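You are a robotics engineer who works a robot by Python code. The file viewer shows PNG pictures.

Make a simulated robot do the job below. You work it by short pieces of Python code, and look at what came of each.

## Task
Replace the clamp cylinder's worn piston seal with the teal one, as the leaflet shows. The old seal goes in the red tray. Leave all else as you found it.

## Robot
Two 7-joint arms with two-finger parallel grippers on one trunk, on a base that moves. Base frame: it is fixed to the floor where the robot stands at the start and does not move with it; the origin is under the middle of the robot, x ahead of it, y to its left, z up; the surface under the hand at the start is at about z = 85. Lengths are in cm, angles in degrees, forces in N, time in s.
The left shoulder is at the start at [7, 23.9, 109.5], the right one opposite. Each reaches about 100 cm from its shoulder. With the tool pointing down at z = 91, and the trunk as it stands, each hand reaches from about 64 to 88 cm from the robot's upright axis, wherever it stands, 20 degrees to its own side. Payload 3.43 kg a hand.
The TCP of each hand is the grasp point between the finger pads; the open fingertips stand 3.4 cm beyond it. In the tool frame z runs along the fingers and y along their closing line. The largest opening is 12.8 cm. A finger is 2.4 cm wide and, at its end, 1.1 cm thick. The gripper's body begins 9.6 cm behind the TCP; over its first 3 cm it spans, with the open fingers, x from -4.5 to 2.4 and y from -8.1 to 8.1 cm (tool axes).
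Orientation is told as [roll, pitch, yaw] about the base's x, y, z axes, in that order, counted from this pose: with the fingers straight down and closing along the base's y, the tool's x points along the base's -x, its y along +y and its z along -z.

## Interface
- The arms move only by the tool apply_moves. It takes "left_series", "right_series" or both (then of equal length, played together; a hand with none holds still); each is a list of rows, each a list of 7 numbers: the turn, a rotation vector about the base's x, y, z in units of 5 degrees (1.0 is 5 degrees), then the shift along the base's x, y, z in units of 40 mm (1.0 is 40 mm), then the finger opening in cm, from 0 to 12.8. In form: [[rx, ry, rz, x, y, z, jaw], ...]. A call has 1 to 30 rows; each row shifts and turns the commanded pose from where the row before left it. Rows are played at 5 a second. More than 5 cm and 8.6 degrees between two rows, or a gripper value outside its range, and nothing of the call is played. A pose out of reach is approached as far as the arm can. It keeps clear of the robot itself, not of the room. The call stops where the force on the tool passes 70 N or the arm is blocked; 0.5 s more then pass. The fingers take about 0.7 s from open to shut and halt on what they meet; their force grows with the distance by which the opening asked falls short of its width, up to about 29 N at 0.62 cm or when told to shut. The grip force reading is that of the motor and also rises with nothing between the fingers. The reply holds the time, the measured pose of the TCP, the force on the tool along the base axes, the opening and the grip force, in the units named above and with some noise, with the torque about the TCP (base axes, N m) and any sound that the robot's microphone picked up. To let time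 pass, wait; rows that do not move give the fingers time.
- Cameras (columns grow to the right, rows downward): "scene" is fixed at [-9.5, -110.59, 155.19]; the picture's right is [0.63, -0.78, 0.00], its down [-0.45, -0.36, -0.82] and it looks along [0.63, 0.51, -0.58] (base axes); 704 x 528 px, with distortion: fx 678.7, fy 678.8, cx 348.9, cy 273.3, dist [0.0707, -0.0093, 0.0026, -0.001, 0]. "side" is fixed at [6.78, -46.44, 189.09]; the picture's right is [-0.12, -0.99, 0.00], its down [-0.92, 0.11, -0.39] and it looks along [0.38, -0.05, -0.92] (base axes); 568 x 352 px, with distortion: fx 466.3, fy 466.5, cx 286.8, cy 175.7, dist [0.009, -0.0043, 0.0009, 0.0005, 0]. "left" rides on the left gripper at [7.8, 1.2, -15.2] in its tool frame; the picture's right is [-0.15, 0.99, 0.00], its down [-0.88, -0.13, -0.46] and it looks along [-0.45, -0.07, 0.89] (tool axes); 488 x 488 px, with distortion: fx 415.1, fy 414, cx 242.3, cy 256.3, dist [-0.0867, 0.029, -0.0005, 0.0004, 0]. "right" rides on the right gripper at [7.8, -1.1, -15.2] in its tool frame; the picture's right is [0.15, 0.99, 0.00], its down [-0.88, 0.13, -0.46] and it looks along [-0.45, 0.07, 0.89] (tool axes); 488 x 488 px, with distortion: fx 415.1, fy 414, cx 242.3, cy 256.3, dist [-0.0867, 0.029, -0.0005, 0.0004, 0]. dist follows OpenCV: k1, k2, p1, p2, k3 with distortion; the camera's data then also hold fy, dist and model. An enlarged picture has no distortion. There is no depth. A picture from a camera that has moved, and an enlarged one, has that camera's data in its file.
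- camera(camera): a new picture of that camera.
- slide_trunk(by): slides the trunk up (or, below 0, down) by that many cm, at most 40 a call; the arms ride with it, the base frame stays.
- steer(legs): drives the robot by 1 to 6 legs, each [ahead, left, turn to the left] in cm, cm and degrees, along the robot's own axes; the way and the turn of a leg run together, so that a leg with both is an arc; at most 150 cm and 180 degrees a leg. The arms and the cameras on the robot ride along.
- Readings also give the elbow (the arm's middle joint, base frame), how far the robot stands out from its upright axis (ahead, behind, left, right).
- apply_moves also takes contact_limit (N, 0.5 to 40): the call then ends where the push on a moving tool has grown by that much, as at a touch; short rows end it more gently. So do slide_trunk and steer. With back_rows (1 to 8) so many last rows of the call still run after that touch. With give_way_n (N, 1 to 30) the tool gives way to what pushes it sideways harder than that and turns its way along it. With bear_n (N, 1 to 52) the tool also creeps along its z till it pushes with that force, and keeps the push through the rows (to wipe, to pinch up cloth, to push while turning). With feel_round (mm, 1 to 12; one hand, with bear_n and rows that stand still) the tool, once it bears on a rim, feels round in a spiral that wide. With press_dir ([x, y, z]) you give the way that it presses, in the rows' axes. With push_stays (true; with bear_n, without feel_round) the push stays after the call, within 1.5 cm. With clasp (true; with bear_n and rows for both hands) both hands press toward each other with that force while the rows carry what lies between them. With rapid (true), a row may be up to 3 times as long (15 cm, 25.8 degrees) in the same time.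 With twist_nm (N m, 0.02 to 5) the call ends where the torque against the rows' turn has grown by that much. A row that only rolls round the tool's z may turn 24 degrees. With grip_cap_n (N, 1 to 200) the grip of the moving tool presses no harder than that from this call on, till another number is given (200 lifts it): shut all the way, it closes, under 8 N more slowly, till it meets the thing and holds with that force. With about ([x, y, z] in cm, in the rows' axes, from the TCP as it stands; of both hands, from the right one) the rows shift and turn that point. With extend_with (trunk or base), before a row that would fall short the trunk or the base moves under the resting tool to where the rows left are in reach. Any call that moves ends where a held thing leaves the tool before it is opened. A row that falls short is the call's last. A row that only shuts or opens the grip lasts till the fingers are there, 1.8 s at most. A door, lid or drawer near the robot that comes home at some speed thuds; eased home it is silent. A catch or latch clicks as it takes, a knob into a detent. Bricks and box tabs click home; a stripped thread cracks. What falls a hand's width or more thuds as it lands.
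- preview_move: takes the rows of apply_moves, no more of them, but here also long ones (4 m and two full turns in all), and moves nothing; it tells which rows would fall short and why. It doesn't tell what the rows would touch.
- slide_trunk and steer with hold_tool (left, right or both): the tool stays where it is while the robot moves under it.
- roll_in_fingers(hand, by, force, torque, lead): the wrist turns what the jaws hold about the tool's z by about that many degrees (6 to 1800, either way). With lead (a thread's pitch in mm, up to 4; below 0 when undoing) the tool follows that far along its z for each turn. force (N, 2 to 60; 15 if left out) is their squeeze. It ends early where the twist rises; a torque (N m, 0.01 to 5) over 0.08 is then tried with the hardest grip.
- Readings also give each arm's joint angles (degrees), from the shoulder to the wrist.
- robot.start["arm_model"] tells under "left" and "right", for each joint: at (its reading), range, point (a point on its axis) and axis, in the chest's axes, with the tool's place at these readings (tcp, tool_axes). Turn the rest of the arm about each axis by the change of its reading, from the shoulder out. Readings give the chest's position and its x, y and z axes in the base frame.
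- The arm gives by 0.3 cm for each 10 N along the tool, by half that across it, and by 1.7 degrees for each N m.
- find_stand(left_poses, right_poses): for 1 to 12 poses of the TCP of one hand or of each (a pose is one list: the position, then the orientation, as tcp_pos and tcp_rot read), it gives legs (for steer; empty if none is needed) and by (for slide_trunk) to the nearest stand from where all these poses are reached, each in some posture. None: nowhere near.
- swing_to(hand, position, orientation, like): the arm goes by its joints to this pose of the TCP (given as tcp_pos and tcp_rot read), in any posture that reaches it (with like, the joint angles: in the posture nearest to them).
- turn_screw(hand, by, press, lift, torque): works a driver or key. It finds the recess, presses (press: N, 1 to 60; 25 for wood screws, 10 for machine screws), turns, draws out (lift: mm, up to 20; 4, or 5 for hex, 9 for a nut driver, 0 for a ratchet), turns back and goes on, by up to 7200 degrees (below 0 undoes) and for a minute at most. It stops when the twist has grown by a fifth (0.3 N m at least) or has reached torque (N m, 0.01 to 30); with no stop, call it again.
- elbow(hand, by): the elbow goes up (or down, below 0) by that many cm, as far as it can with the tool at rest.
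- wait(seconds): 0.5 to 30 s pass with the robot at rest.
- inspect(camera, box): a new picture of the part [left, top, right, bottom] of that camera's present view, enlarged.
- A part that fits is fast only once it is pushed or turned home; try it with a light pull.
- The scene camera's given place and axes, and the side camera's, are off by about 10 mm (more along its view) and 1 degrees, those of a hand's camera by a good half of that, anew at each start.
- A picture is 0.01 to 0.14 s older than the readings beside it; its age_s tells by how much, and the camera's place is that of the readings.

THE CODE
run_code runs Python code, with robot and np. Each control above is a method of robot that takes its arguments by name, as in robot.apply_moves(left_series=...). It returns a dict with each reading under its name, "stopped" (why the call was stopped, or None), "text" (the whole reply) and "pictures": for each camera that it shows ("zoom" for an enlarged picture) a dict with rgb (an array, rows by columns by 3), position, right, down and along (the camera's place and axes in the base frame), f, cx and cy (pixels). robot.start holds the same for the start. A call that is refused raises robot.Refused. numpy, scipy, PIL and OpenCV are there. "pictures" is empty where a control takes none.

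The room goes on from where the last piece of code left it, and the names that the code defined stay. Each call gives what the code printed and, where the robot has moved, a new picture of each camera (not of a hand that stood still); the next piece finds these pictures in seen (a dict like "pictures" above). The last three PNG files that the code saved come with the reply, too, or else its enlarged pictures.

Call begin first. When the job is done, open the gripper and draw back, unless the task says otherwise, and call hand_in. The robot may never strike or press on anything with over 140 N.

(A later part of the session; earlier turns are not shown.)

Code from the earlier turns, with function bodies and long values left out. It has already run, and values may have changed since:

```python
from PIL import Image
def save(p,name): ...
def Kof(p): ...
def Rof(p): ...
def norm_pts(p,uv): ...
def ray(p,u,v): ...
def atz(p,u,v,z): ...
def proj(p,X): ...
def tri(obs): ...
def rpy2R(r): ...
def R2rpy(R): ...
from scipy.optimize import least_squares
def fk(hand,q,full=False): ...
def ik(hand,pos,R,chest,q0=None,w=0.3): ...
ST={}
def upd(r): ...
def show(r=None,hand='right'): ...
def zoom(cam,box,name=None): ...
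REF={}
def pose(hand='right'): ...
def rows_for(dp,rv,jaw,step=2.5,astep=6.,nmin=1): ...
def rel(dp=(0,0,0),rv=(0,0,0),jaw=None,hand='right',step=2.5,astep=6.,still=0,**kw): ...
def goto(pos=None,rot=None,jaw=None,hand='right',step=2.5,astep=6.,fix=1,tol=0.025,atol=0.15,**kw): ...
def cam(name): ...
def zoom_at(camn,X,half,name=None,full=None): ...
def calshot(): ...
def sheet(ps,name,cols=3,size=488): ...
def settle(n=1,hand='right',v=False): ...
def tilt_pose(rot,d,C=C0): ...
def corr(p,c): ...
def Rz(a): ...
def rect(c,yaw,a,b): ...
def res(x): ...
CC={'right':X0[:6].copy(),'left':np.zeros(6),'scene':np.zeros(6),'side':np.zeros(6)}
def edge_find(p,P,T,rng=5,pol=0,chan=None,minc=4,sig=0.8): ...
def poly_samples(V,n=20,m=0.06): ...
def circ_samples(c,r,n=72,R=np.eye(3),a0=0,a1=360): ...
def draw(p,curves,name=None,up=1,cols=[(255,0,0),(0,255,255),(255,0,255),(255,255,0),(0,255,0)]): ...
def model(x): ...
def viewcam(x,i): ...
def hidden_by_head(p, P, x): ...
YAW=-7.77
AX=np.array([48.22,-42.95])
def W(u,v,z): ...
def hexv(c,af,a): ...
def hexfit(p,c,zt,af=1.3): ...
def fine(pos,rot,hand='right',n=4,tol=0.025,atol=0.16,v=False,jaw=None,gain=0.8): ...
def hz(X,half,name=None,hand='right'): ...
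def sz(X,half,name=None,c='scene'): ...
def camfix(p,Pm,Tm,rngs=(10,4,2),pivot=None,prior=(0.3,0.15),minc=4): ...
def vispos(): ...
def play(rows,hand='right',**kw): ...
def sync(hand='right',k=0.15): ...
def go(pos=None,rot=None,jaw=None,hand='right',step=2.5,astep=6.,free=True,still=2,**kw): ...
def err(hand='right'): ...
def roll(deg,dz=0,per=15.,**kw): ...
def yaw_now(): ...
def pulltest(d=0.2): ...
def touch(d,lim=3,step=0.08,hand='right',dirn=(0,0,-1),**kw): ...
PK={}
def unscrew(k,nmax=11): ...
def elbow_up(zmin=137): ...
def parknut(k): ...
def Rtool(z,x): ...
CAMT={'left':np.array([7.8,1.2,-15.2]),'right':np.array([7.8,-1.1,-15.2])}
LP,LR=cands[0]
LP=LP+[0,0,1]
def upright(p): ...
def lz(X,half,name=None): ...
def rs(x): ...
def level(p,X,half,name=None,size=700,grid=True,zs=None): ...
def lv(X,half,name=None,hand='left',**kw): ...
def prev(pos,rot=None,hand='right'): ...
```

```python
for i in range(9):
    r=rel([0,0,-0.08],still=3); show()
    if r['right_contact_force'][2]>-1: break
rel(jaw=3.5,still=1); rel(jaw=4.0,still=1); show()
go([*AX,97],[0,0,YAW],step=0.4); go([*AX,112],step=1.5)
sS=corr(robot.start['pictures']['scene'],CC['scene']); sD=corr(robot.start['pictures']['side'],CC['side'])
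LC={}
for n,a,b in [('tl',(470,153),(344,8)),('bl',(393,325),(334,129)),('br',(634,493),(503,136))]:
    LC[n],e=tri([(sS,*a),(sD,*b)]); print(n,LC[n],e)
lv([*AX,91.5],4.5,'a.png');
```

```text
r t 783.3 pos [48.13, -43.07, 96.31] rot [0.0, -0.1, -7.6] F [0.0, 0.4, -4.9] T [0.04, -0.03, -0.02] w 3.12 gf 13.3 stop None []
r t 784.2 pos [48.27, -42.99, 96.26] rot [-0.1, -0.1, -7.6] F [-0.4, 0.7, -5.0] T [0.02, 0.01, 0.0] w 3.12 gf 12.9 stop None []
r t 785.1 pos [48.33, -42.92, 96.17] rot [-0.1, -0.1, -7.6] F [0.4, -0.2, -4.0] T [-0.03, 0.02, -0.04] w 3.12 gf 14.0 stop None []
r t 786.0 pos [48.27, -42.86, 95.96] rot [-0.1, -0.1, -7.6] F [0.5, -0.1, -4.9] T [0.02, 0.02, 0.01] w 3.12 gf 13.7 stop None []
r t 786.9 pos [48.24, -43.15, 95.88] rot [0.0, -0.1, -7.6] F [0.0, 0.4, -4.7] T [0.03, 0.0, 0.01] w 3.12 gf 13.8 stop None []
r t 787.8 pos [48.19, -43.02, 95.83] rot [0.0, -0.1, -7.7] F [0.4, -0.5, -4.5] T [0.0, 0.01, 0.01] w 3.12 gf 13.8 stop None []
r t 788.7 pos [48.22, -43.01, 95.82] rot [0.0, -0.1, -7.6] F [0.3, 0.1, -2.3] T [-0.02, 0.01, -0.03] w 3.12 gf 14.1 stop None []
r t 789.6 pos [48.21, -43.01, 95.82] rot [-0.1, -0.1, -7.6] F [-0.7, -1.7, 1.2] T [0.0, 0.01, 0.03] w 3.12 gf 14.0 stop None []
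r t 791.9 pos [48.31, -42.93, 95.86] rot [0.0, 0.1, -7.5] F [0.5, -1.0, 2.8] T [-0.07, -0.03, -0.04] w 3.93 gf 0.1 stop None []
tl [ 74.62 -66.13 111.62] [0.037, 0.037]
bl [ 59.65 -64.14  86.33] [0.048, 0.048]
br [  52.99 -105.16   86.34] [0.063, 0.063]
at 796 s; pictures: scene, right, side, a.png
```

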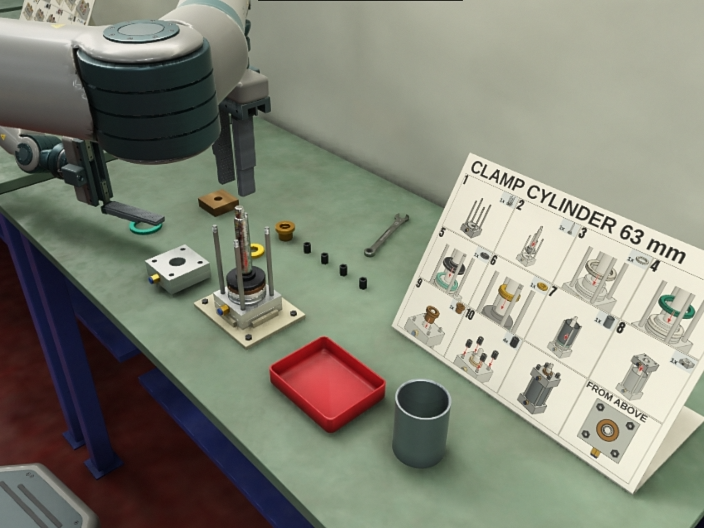

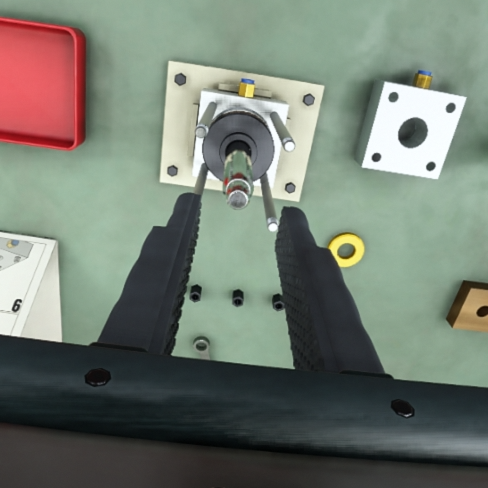

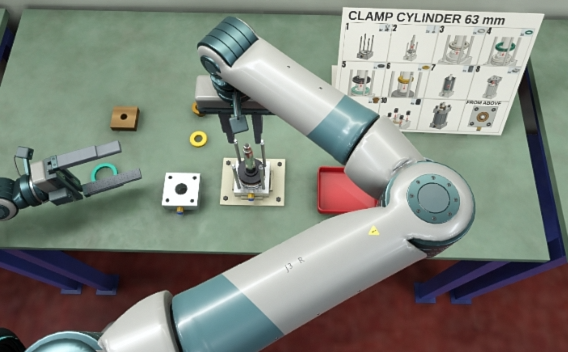

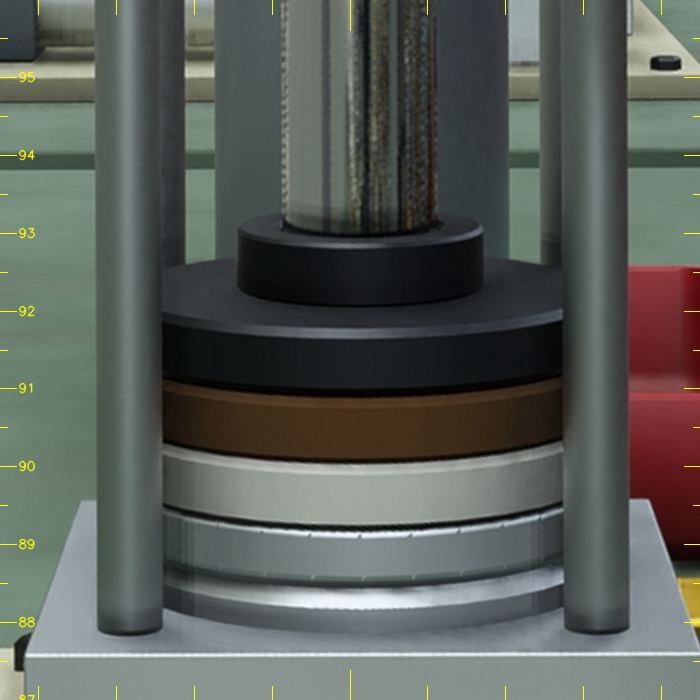

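```python
def LF(a,b): return LC['bl']+a*(LC['br']-LC['bl'])+b*(LC['tl']-LC['bl'])
go([50,-60,116],jaw=12.0); prev([52,-78,114],[0,-25,-10])
go([52,-76,114],[0,-25,-10]); print(ST['right_elbow'],ST['right_joint angles'])
ims=[hz(LF(.14,.44),5),hz(LF(.225,.54),2.2),hz(LF(.37,.72),5),hz(LF(.38,.44),5)]
sheet(ims,'a.png',2)
go([52,-86,118],[0,-25,-20]); print(ST['right_elbow'],ST['right_joint angles'])
ims=[hz(LF(.62,.70),4.5),hz(LF(.86,.70),4.5),hz(LF(.47,.81),2),hz(LF(.62,.44),5)]
sheet(ims,'b.png',2)
```

```text
every row is in reach
[8.86, -66.82, 134.94] [86.5, 91.9, -85.5, 85.2, 88.4, -66.0, 3.4]
[12.39, -66.45, 135.42] [88.5, 86.8, -79.7, 64.4, 87.4, -72.5, -2.7]
at 802 s; pictures: scene, right, side, a.png, b.png
```

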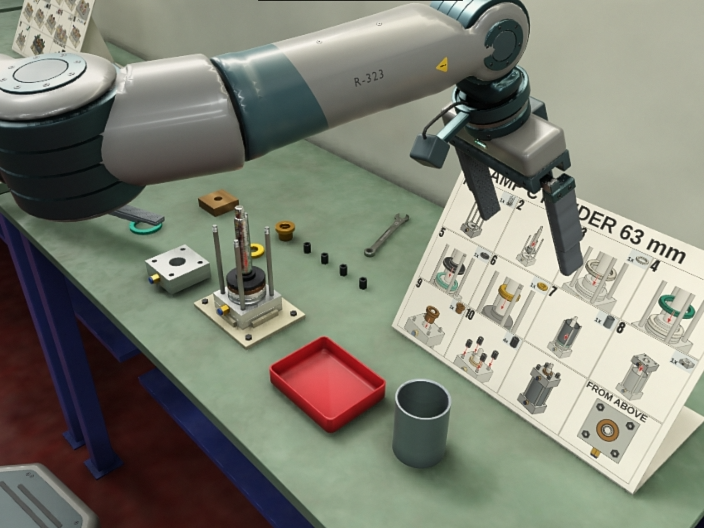

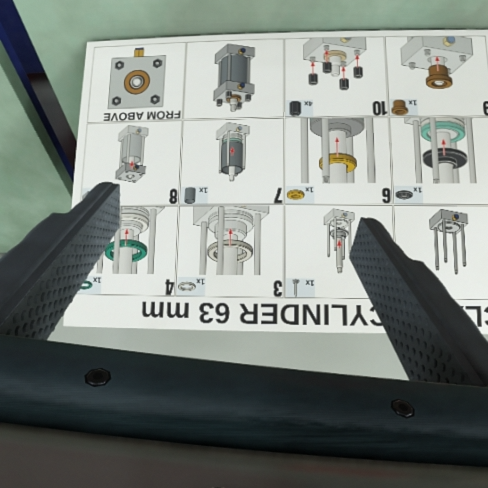

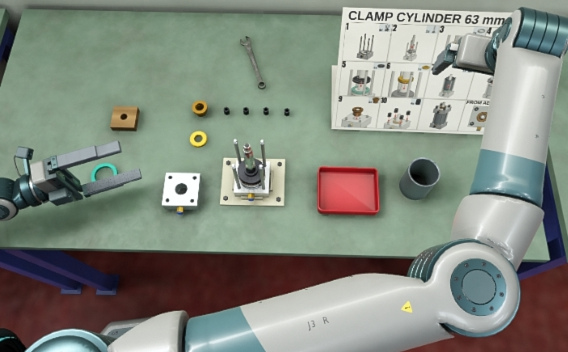

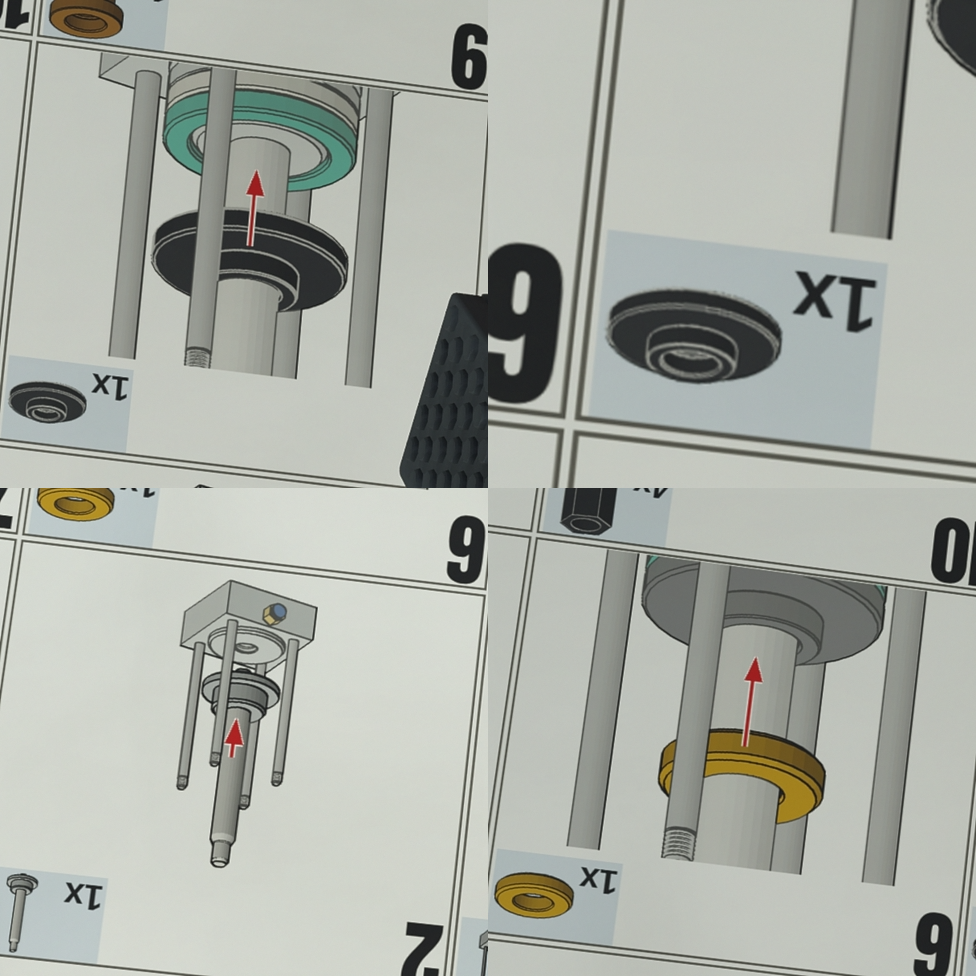

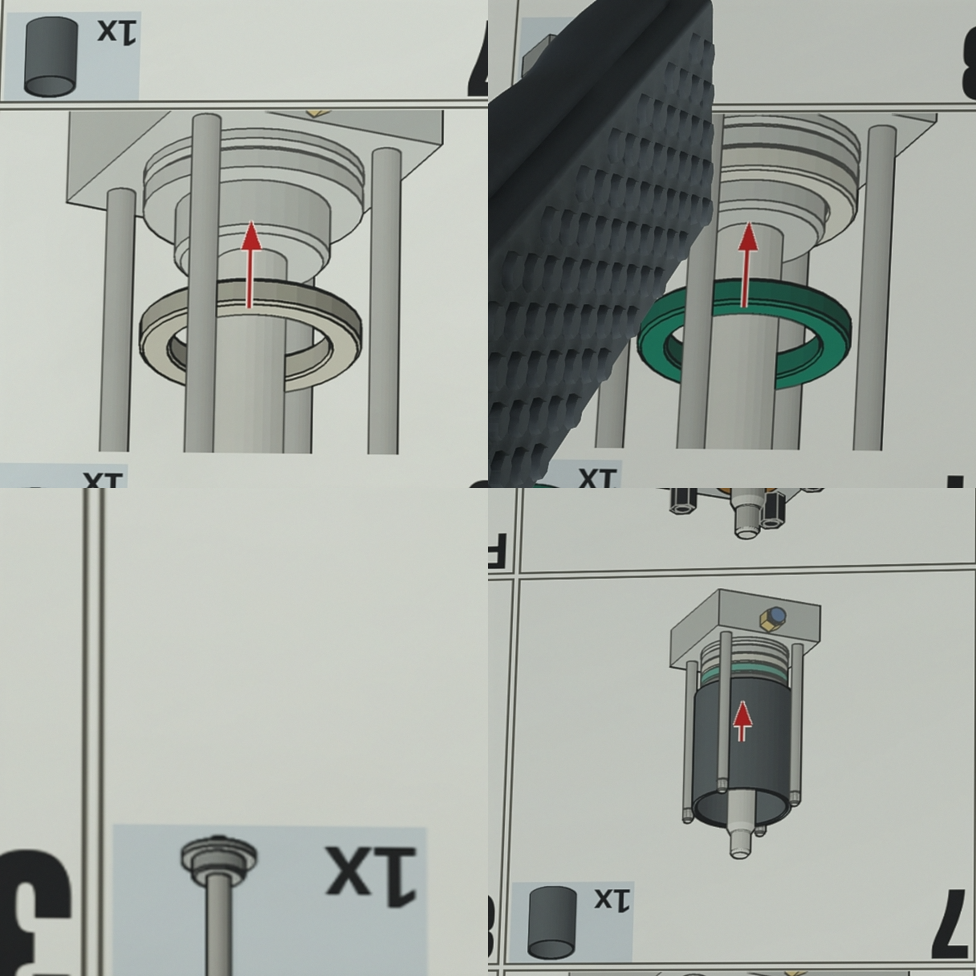

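```python
go([50,-60,116],[0,0,YAW]); go([*AX,113],jaw=4.0); elbow_up(); go([*AX,107]); go([*AX,102],contact_limit=5); err()
r=go([*AX,96.2],step=0.5,contact_limit=4); show()
rel(jaw=0,still=6,grip_cap_n=7); show()
a=lv([*AX,91.3],3.5)
rel(rv=[0,0,5],astep=1,still=3); show()
b=lv([*AX,91.3],3.5)
rel(rv=[0,0,-5],astep=1,still=3); show()
for i in range(5):
    r=rel([0,0,0.1],still=4); show()
c=lv([*AX,91.3],3.5)
sheet([a,b],'a.png',2,700); Image.fromarray(c).save('b.png')
```

```text
cmd [ 48.23 -42.96 101.99] [ 0.09  0.   -7.81] err [ 0.04 -0.07 -0.08] [ 0.11 -0.02 -0.09]
r t 815.7 pos [48.23, -42.99, 96.09] rot [0.2, 0.1, -7.9] F [-0.1, -0.1, -0.3] T [-0.01, 0.02, 0.04] w 3.98 gf 0.0 stop None []
r t 817.9 pos [48.24, -42.98, 96.11] rot [0.2, 0.1, -8.0] F [-1.5, 1.4, 0.5] T [-0.03, 0.04, 0.01] w 3.14 gf 8.6 stop None []
r t 819.6 pos [48.24, -43.0, 96.11] rot [0.0, 0.1, -3.0] F [-0.2, 1.4, 1.5] T [0.0, -0.02, -0.03] w 3.14 gf 8.0 stop None []
r t 821.7 pos [48.22, -42.98, 96.11] rot [0.0, 0.3, -7.5] F [-0.4, -0.8, 0.7] T [-0.02, 0.01, 0.0] w 3.17 gf 7.5 stop None []
r t 822.8 pos [48.18, -43.03, 96.13] rot [0.1, 0.3, -7.5] F [0.2, 0.4, -2.5] T [-0.01, 0.04, 0.0] w 3.17 gf 8.2 stop None []
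r t 823.9 pos [48.15, -42.86, 96.35] rot [0.1, 0.3, -7.5] F [-0.5, 0.2, -1.9] T [0.02, 0.0, 0.01] w 3.17 gf 8.3 stop None []
r t 825.0 pos [48.16, -42.81, 96.39] rot [0.1, 0.3, -7.6] F [0.4, -0.1, -5.0] T [0.02, 0.03, 0.0] w 3.17 gf 8.2 stop None []
r t 826.1 pos [48.35, -43.0, 96.54] rot [0.1, 0.3, -7.5] F [-0.1, -0.6, -4.0] T [-0.02, 0.0, 0.01] w 3.17 gf 7.7 stop None []
r t 827.2 pos [48.18, -42.92, 96.62] rot [0.1, 0.3, -7.5] F [-0.2, -0.4, -4.3] T [-0.02, 0.02, 0.01] w 3.17 gf 7.3 stop None []
at 827 s; pictures: scene, right, side, a.png, b.png
```

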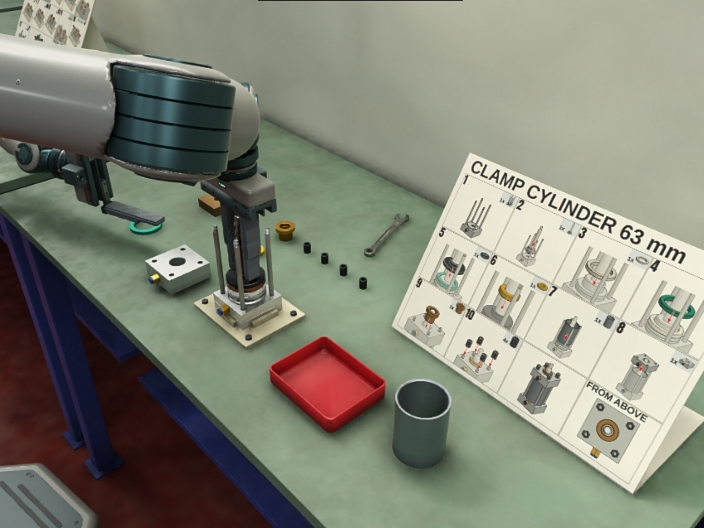

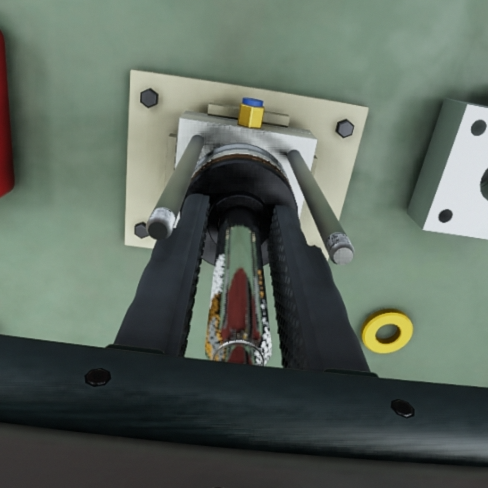

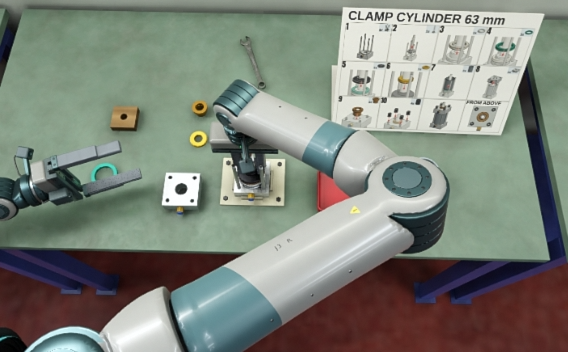

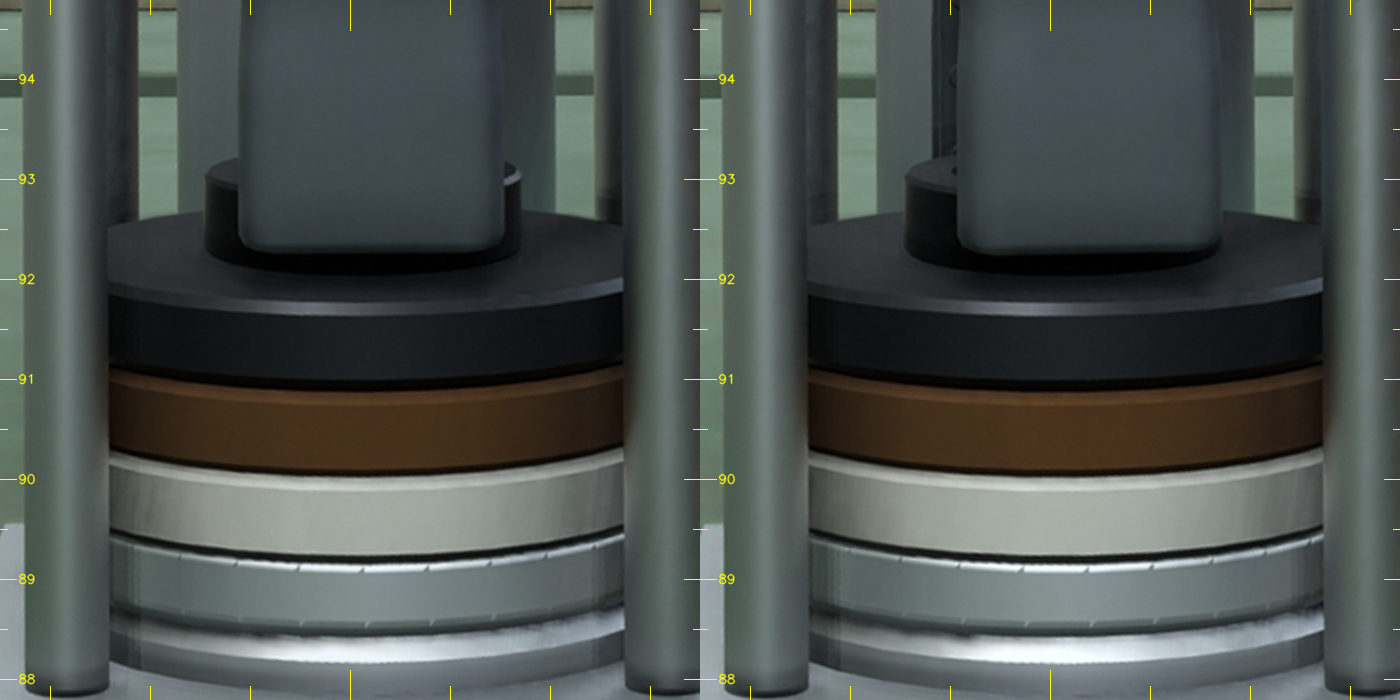

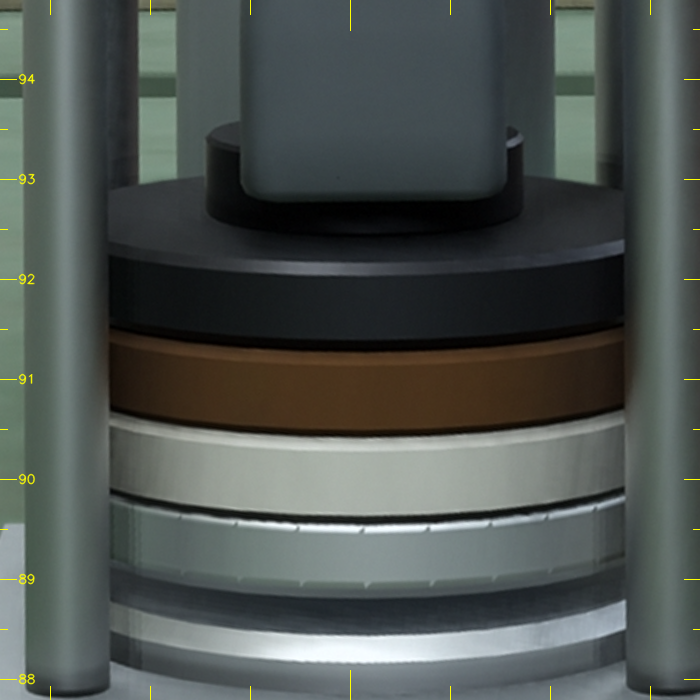

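```python
for i in range(12):
    r=rel([0,0,-0.08],still=3)
    if r['right_contact_force'][2]>-1 and r['right_tcp_pos'][2]<96.25: break
show()
rel(jaw=3.5,still=1); rel(jaw=4.0,still=1); show()
go([*AX,97],[0,0,YAW],step=0.4); go([*AX,112],step=1.5)
go(LP+[-6,24,12],LR,hand='left'); print(ST['left_joint angles'],ST['left_elbow'])
go([69.2,-13,112],[0,0,YAW],jaw=9); elbow_up(140)
BV=[]
B0=np.array([69.2,-13,87.1])
for P,rot in [([69.2,-13,97],[0,0,YAW]),([69.2,-13,95],[0,0,YAW+90]),([69.2,-13,95],[0,0,YAW+45])]:
    go(P,rot); settle(1); BV.append(hz(B0,4.5)); print(ST['right_elbow'],ST['right_joint angles'])
sheet(BV,'a.png'); BS=sz(B0,4,'b.png')
```

```text
r t 836.2 pos [48.22, -42.92, 96.13] rot [-0.1, 0.2, -7.6] F [-0.1, -2.0, 4.5] T [-0.07, 0.0, 0.0] w 3.17 gf 7.7 stop None []
r t 838.5 pos [48.3, -42.99, 96.28] rot [0.1, 0.6, -7.6] F [0.0, 0.7, -1.2] T [0.02, 0.07, 0.0] w 3.97 gf 0.0 stop None []
[78.1, 60.9, -121.3, 128.1, -124.6, -27.5, 91.1] [29.68, 59.94, 128.26]
[47.82, -37.42, 132.1] [87.1, 22.2, -108.1, 77.2, 91.5, -70.6, 62.8]
[47.61, -36.92, 130.25] [84.1, 21.7, -106.6, 75.0, 89.5, -70.4, -28.0]
[47.64, -37.04, 130.43] [85.0, 21.7, -107.5, 75.5, 90.1, -70.0, 17.1]
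at 860 s; pictures: scene, right, left, side, a.png, b.png
```

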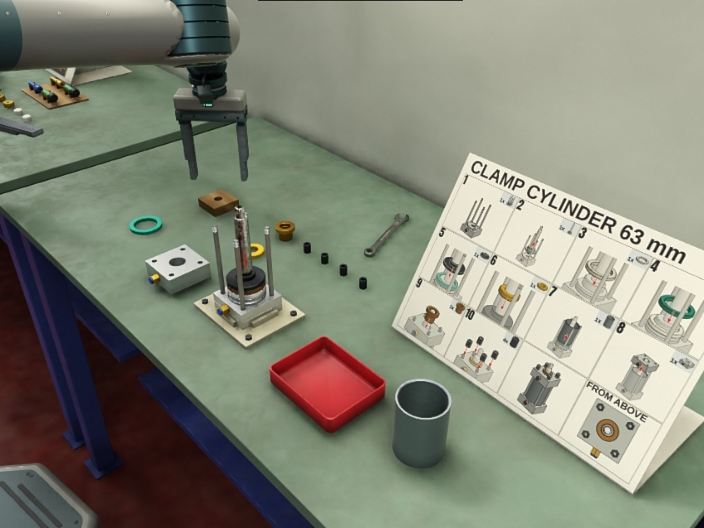

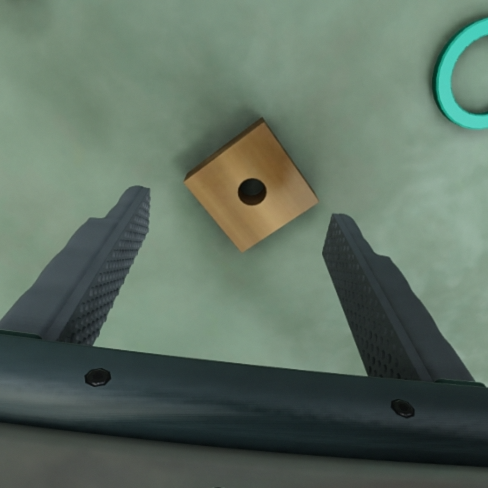

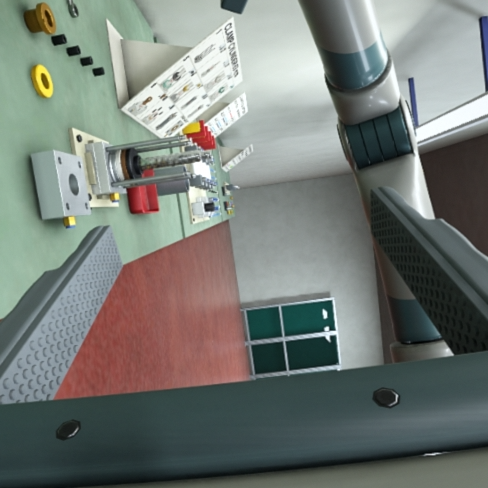

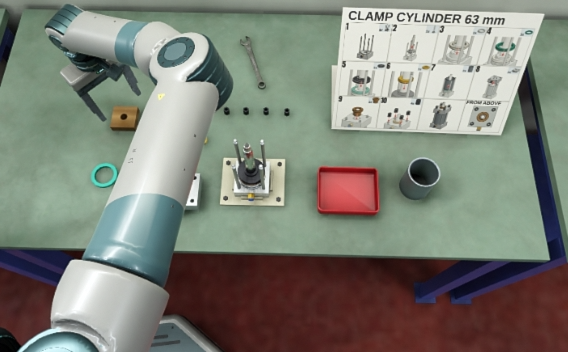

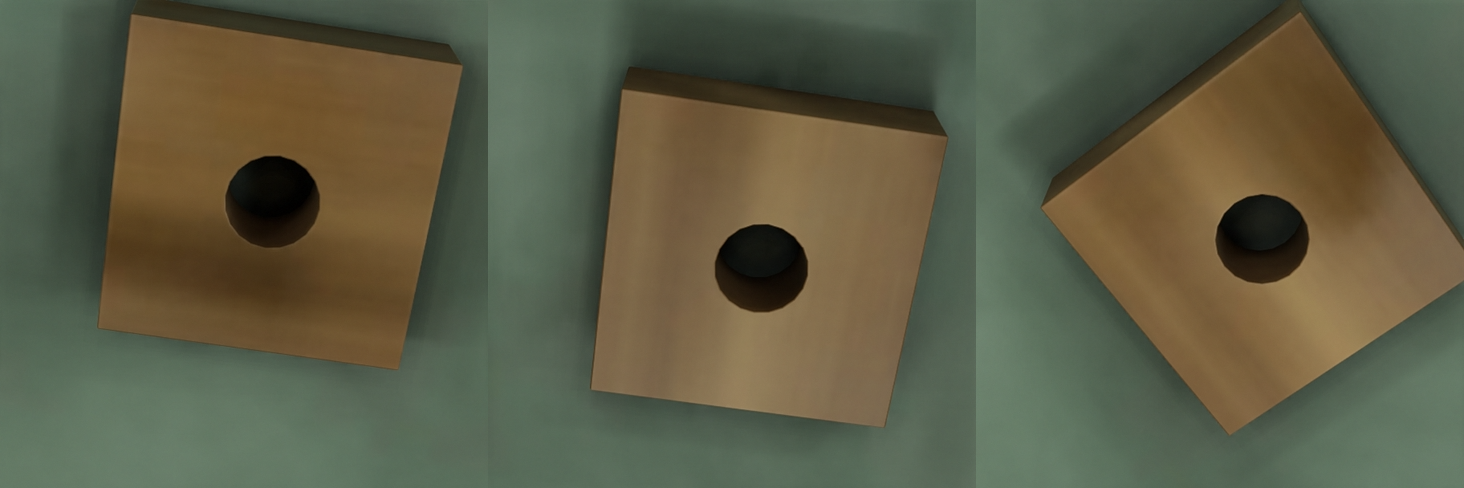

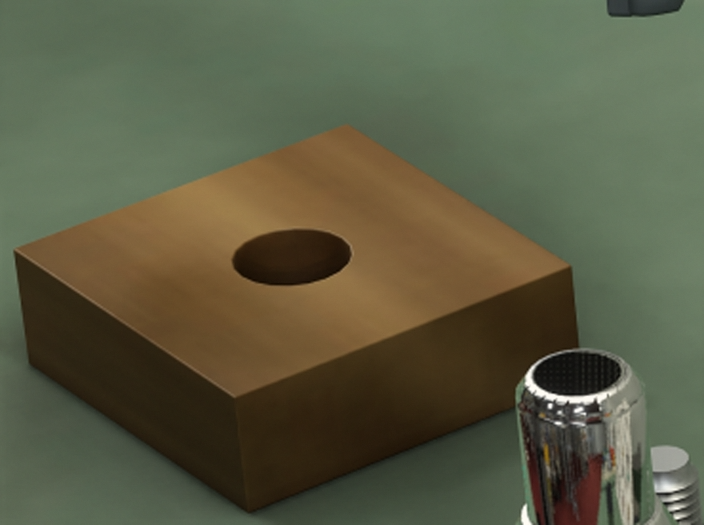

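```python
BO=[dict(A=(132,14),B=(462,65),C=(399,369),D=(98,328),O=(272.3,201.3)),dict(D=(135,89),A=(459,136),B=(397,427),C=(103,390),O=(273.3,268)),dict(A=(325,12),D=(65,207),C=(254,435),O=(286.3,238.5))]
def rs(x):
    V=rect(x[:3],x[3],x[4],x[4]); V['O']=x[:3]; out=[]
    for p,o in zip(BV,BO):
        for k,uv in o.items(): out+=list(proj(p,V[k])[0]-uv)
    return np.array(out)
s=least_squares(rs,[69,-12.5,87,-8,5.2]); print(s.x,s.fun.round(0))
for p,o in zip(BV,BO): print(atz(p,*o['O'],86.8))
print('scene',atz(BS,292,257,86.8), tri([(BS,292,257)]+[(p,*o['O']) for p,o in zip(BV,BO)]))
print('hole d',np.linalg.norm(atz(BV[0],225,198,86.8)-atz(BV[0],320,205,86.8)))
o,d=ray(BS,252,512); Xb=atz(BS,252,512,85); o,d=ray(BS,235,398); t=np.linalg.lstsq(d[:2,None],(Xb-o)[:2],rcond=None)[0][0]; print('height',(o+d*t))
go([54.4,-8.2,100],[0,0,YAW]); settle(1); TV=[hz([54.4,-8.2,85.8],5)]
go([54.4,-8.2,97],[0,0,YAW+90]); settle(1); TV.append(hz([54.4,-8.2,85.8],5)); print(ST['right_elbow'])
sheet(TV,'a.png'); TS=sz([54.4,-8.2,85.8],4,'b.png')
```

```text
[ 68.6  -12.43  86.54  -7.62   6.01] [ 1.  4.  2.  3.  1.  3.  2.  3.  2.  4.  0. -1.  1. -1.  1. -2.  2. -2.  1. -1.  1. -4.  1. -2.  1. -2.  2. -2.]
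[ 68.45 -12.47  86.8 ]
[ 68.63 -12.5   86.8 ]
[ 68.59 -12.49  86.8 ]
scene [ 68.99 -11.84  86.8 ] (array([ 68.5 , -12.54,  87.16]), [0.1, 0.159, 0.159, 0.048])
hole d 1.7792723572819311
height [ 65.42 -14.67  86.94]
[47.68, -38.96, 133.99]
at 867 s; pictures: scene, right, side, a.png, b.png
```

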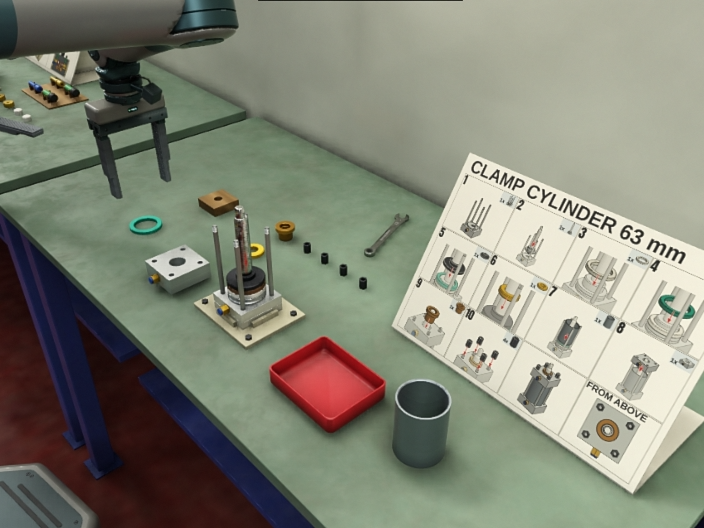

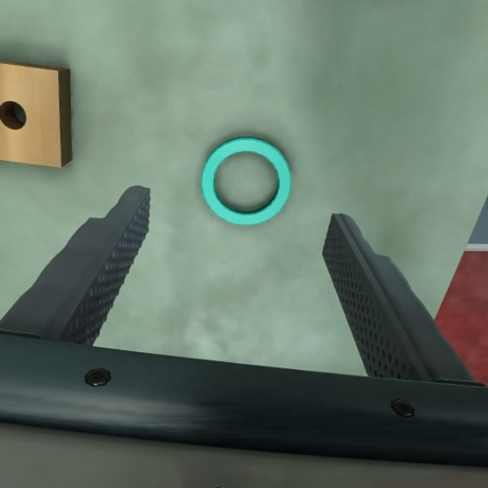

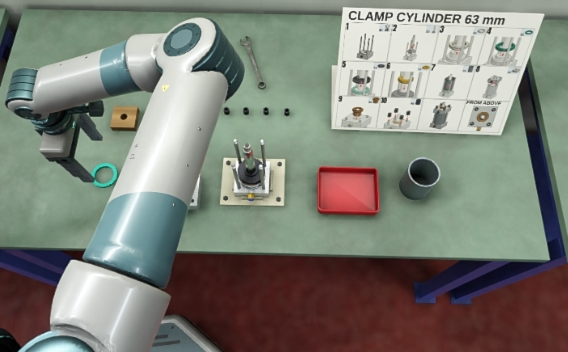

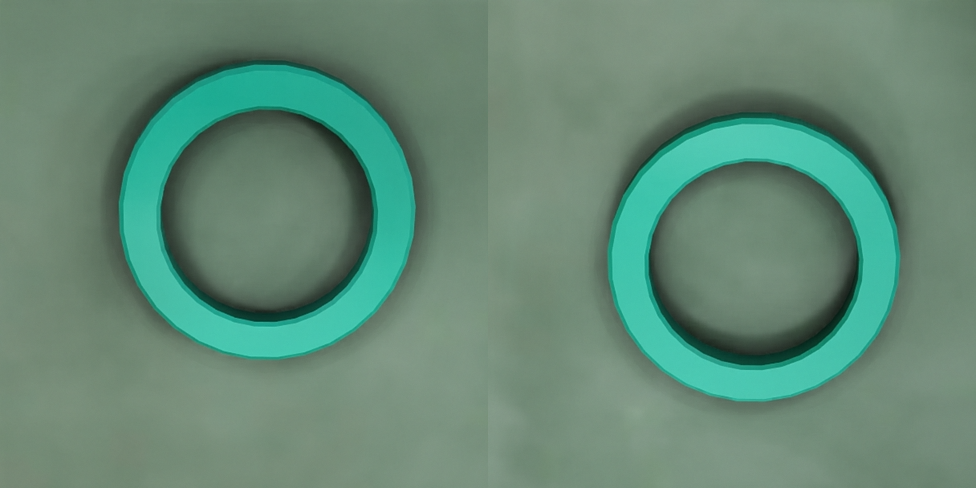

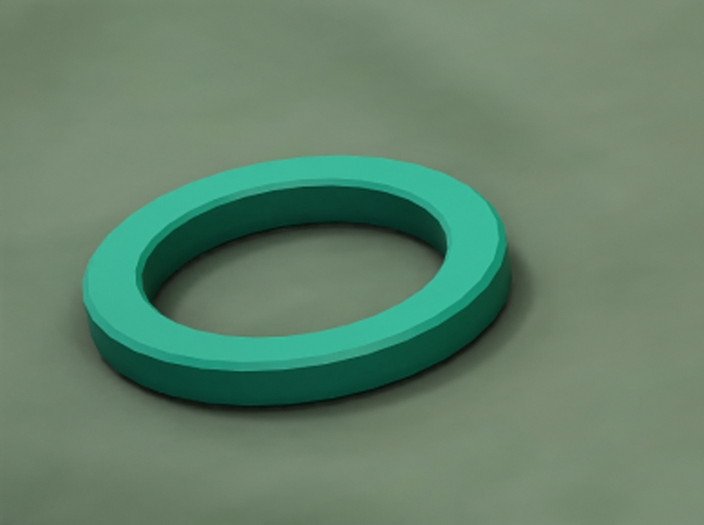

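```python
BL=np.array([68.56,-12.48])
def fitcirc(ps,c0,r0,z,rngs=(25,8,3),free_r=True,**kw):
    x=np.r_[c0[:2],r0]
    for rg in rngs:
        P,T=circ_samples([x[0],x[1],z],x[2],**kw); ob=[edge_find(p,P,T,rng=rg) for p in ps]
        def f(x):
            P,T=circ_samples([x[0],x[1],z],x[2] if free_r else r0,**kw); out=[]
            for p,(uv,n,ok) in zip(ps,ob): out.append(((proj(p,P[ok])-uv[ok])*n[ok]).sum(1))
            return np.concatenate(out)
        x=least_squares(f,x,loss='cauchy',f_scale=max(rg/4,0.7)).x
    return x
print(atz(TV[0],267,215,85.8),atz(TV[1],266,264,85.8))
for p in TV: print(fitcirc([p],atz(p,*((267,215) if p is TV[0] else (266,264)),85.8),3.1,85.7,rngs=(8,3)),fitcirc([p],atz(p,*((267,215) if p is TV[0] else (266,264)),85.8),2.25,85.8,rngs=(6,3)))
go([54.4,-12,113],[0,0,YAW+45]); go([*AX,113],[0,0,YAW],jaw=3.0); 
go(LP+[0,6,4],LR,hand='left'); go(LP,LR,hand='left')
go([*AX,109.5]); err(); r=go([*AX,100.5],step=0.6,contact_limit=4); show()
rel(jaw=0,still=5,grip_cap_n=29); show(); err()
REF['pis_pose']=pose()
r=touch(1.5,lim=10,step=0.15,dirn=(0,0,1)); settle(1); show()
lv([*AX,91.5],4.5,'a.png');
```

```text
[53.74 -7.72 85.8 ] [53.94 -7.82 85.8 ]
[53.8  -7.71  3.04] [53.81 -7.73  2.21]
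[53.95 -7.75  3.08] [53.95 -7.77  2.21]
   cmd [ 48.22 -42.94 109.5 ] [-0.03 -0.03 -7.75] err [-0.01  0.07  0.  ] [-0.08 -0.06  0.05]
r t 882.6 pos [48.01, -43.02, 100.65] rot [-0.1, -0.1, -7.7] F [0.0, -0.7, 0.1] T [0.03, 0.01, 0.01] w 3.0 gf 0.2 stop None []
r t 884.2 pos [48.03, -43.03, 100.63] rot [0.0, 0.0, -7.7] F [-2.6, 0.0, -0.2] T [0.1, 0.0, 0.01] w 1.97 gf 29.2 stop None []
   cmd [ 48.19 -42.96 100.52] [-0.04 -0.04 -7.74] err [-0.16 -0.07  0.11] [0.04 0.03 0.04]
r t 888.0 pos [48.05, -42.81, 102.08] rot [-0.1, 0.0, -7.7] F [-0.2, -0.5, -4.8] T [-0.01, 0.01, -0.01] w 1.97 gf 29.2 stop None []
at 888 s; pictures: scene, right, left, side, a.png
```

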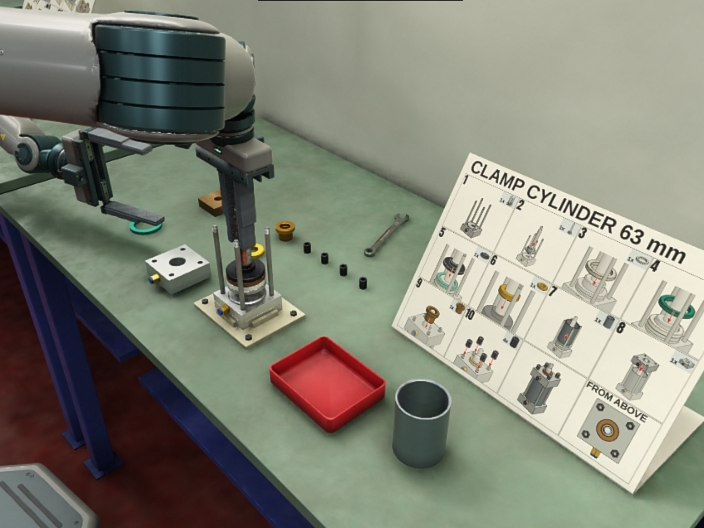

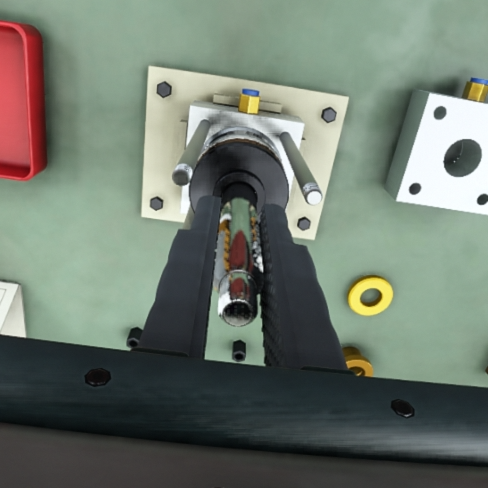

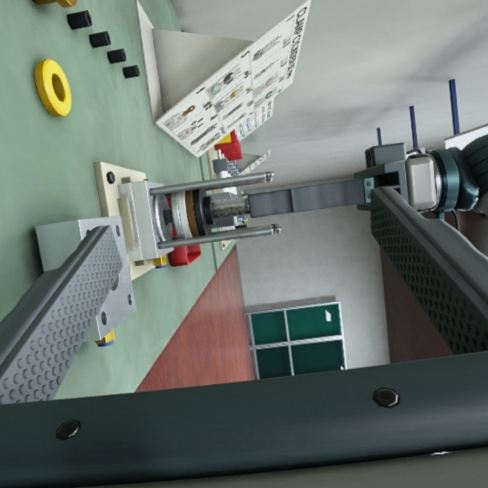

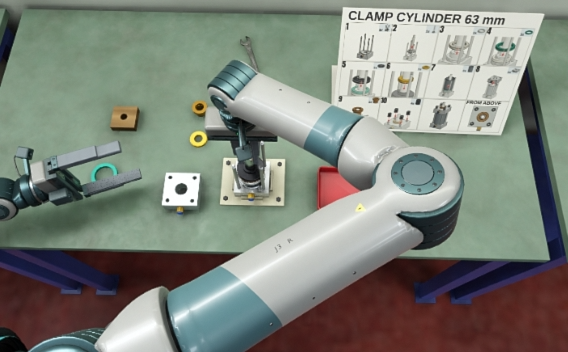

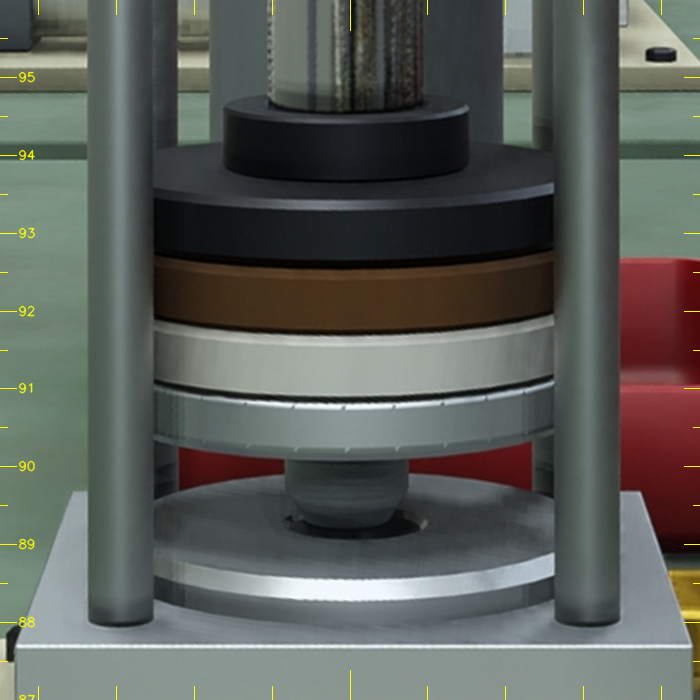

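```python
r=touch(14.0,lim=5,step=0.45,dirn=(0,0,1)); settle(1); show(); err()
zc=ST['right_tcp_pos'][2]
go(LP+[0,0,6],LR,hand='left'); settle(1)
PV=hz([*AX,zc-10],4.6,hand='left'); level(PV,[*AX,zc-10],4,'a.png',size=800); print(zc)
sz([*AX,zc-10],5,'b.png'); hz([*AX,zc-8.5],4.5,'c.png');
```

```text
r t 895.9 pos [48.31, -42.92, 116.3] rot [-0.1, 0.0, -7.7] F [0.6, -0.7, -4.5] T [0.02, 0.01, 0.0] w 1.97 gf 28.8 stop None []
   cmd [ 48.19 -42.96 116.02] [-0.04 -0.04 -7.74] err [0.12 0.04 0.28] [-0.06  0.05  0.04]
116.3
at 898 s; pictures: scene, right, left, side, a.png, b.png, c.png
```

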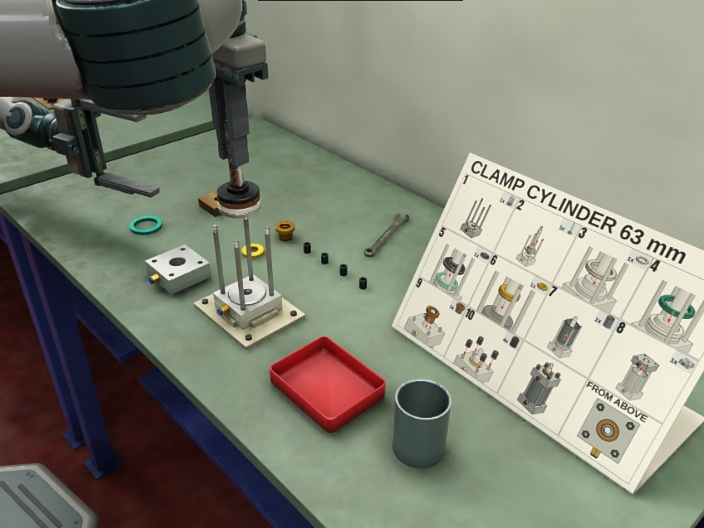

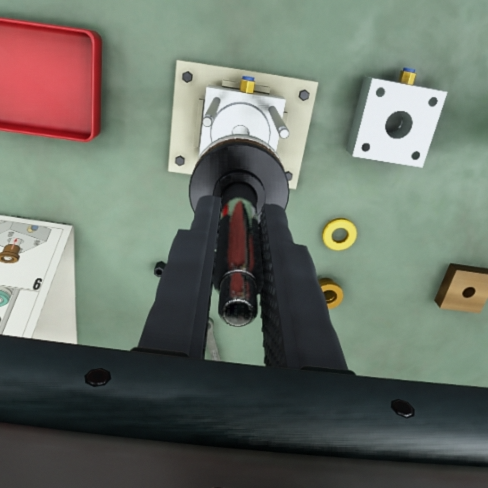

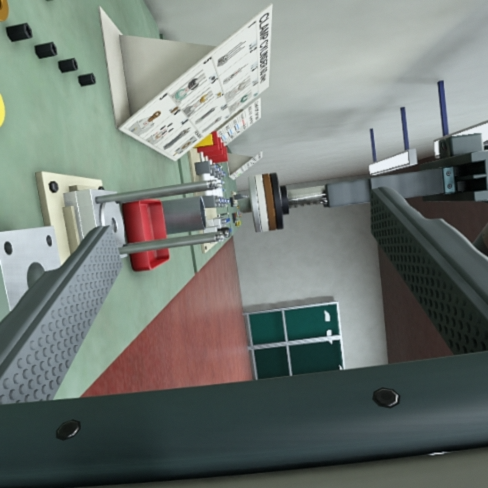

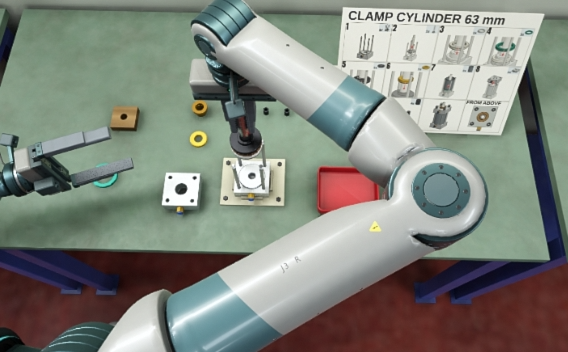

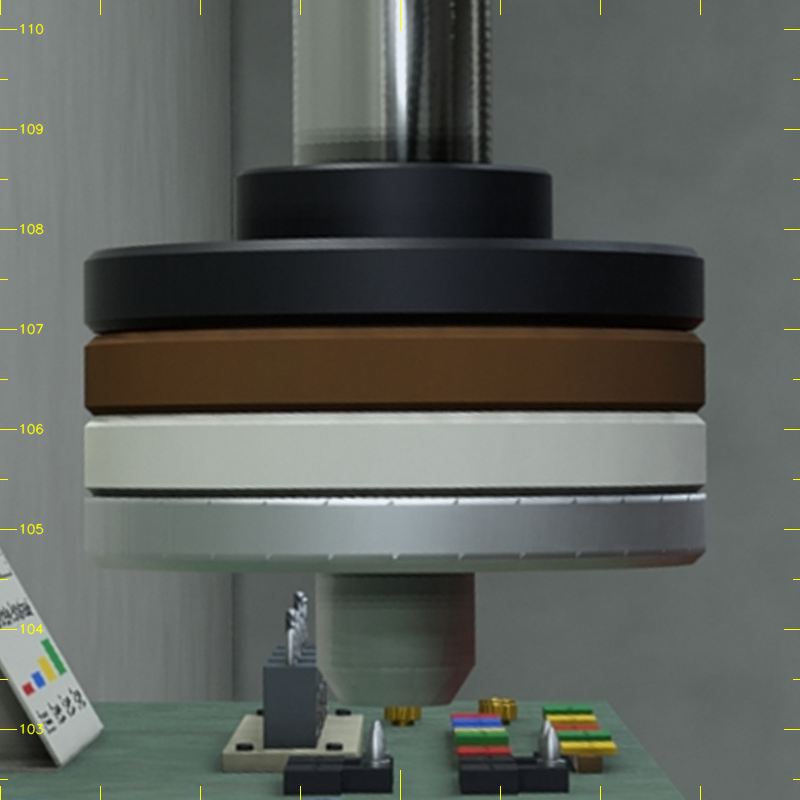

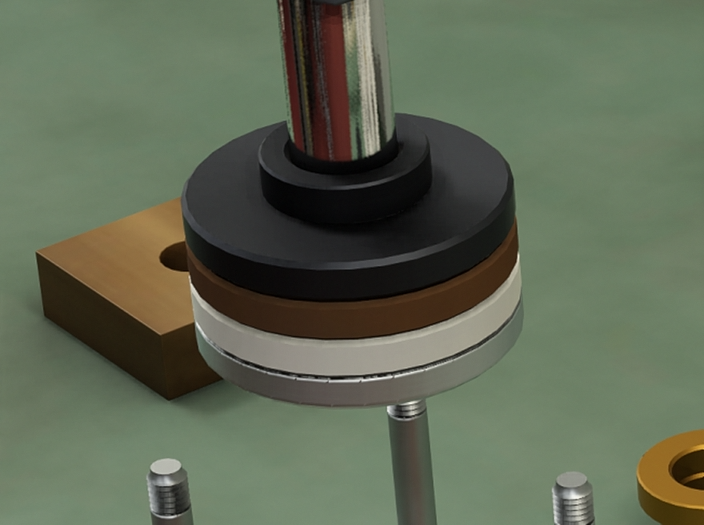

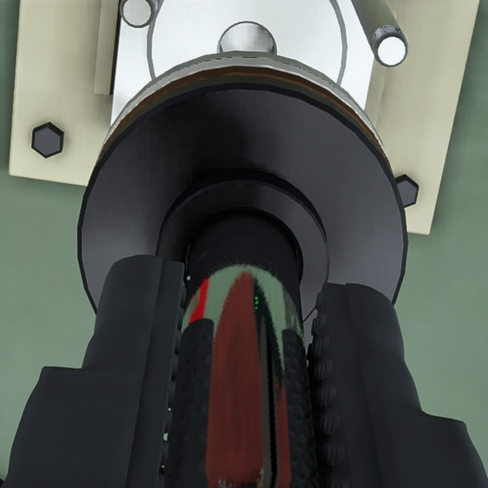

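```python
LR2=Rz(40)@LR; camp=np.r_[BL,96.7]+Rz(YAW+40)@np.array([0,35.,0]); LP2=camp-LR2@CAMT['left']; print(LP2,R2rpy(LR2))
q,e,mg=ik('left',LP2,LR2,np.array(ST['chest position']),q0=ST['left_joint angles']); print(q,e,mg,fk('left',q,True)[2][[3,5]]+ST['chest position'])
prev(LP2+[0,0,8],LR2,'left'); prev(LP2,LR2,'left')
go(LP2+[0,0,8],LR2,hand='left'); print(ST['left_joint angles'],ST['left_elbow'])
go(LP2,LR2,hand='left',contact_limit=6); print(ST['left_joint angles'],ST['left_elbow'])
go([*BL,116.5]); elbow_up(140); go([*BL,101.2]); settle(1); show(); err(); print(ST['right_elbow'])
lv([*BL,88.5],4.5,'a.png'); sz([*BL,88.5],4.5,'b.png');
```

```text
[57.13  1.65 95.5 ] [  90.      0.   -127.77]
[ 12.62  29.56 -52.8  108.33 -56.05 -16.74  -6.4 ] 2.39177075700966e-05 35.6663308931478 [[17.61 42.67 97.3 ]
 [38.48 16.11 95.5 ]]
every row is in reach
every row is in reach
[52.7, 39.4, -99.5, 120.4, -52.3, -51.5, 15.3] [34.64, 48.64, 112.71]
[46.3, 36.6, -100.4, 109.0, -65.0, -49.7, 25.6] [32.79, 47.25, 108.77]
r t 910.7 pos [68.72, -12.41, 101.37] rot [-0.2, 0.0, -7.7] F [0.0, -0.8, -4.6] T [0.01, 0.03, 0.0] w 1.97 gf 28.9 stop None []
   cmd [ 68.58 -12.47 101.23] [-0.07 -0.03 -7.73] err [0.14 0.06 0.14] [-0.13  0.05  0.03]
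[47.95, -37.28, 135.5]
at 911 s; pictures: scene, right, left, side, a.png, b.png
```

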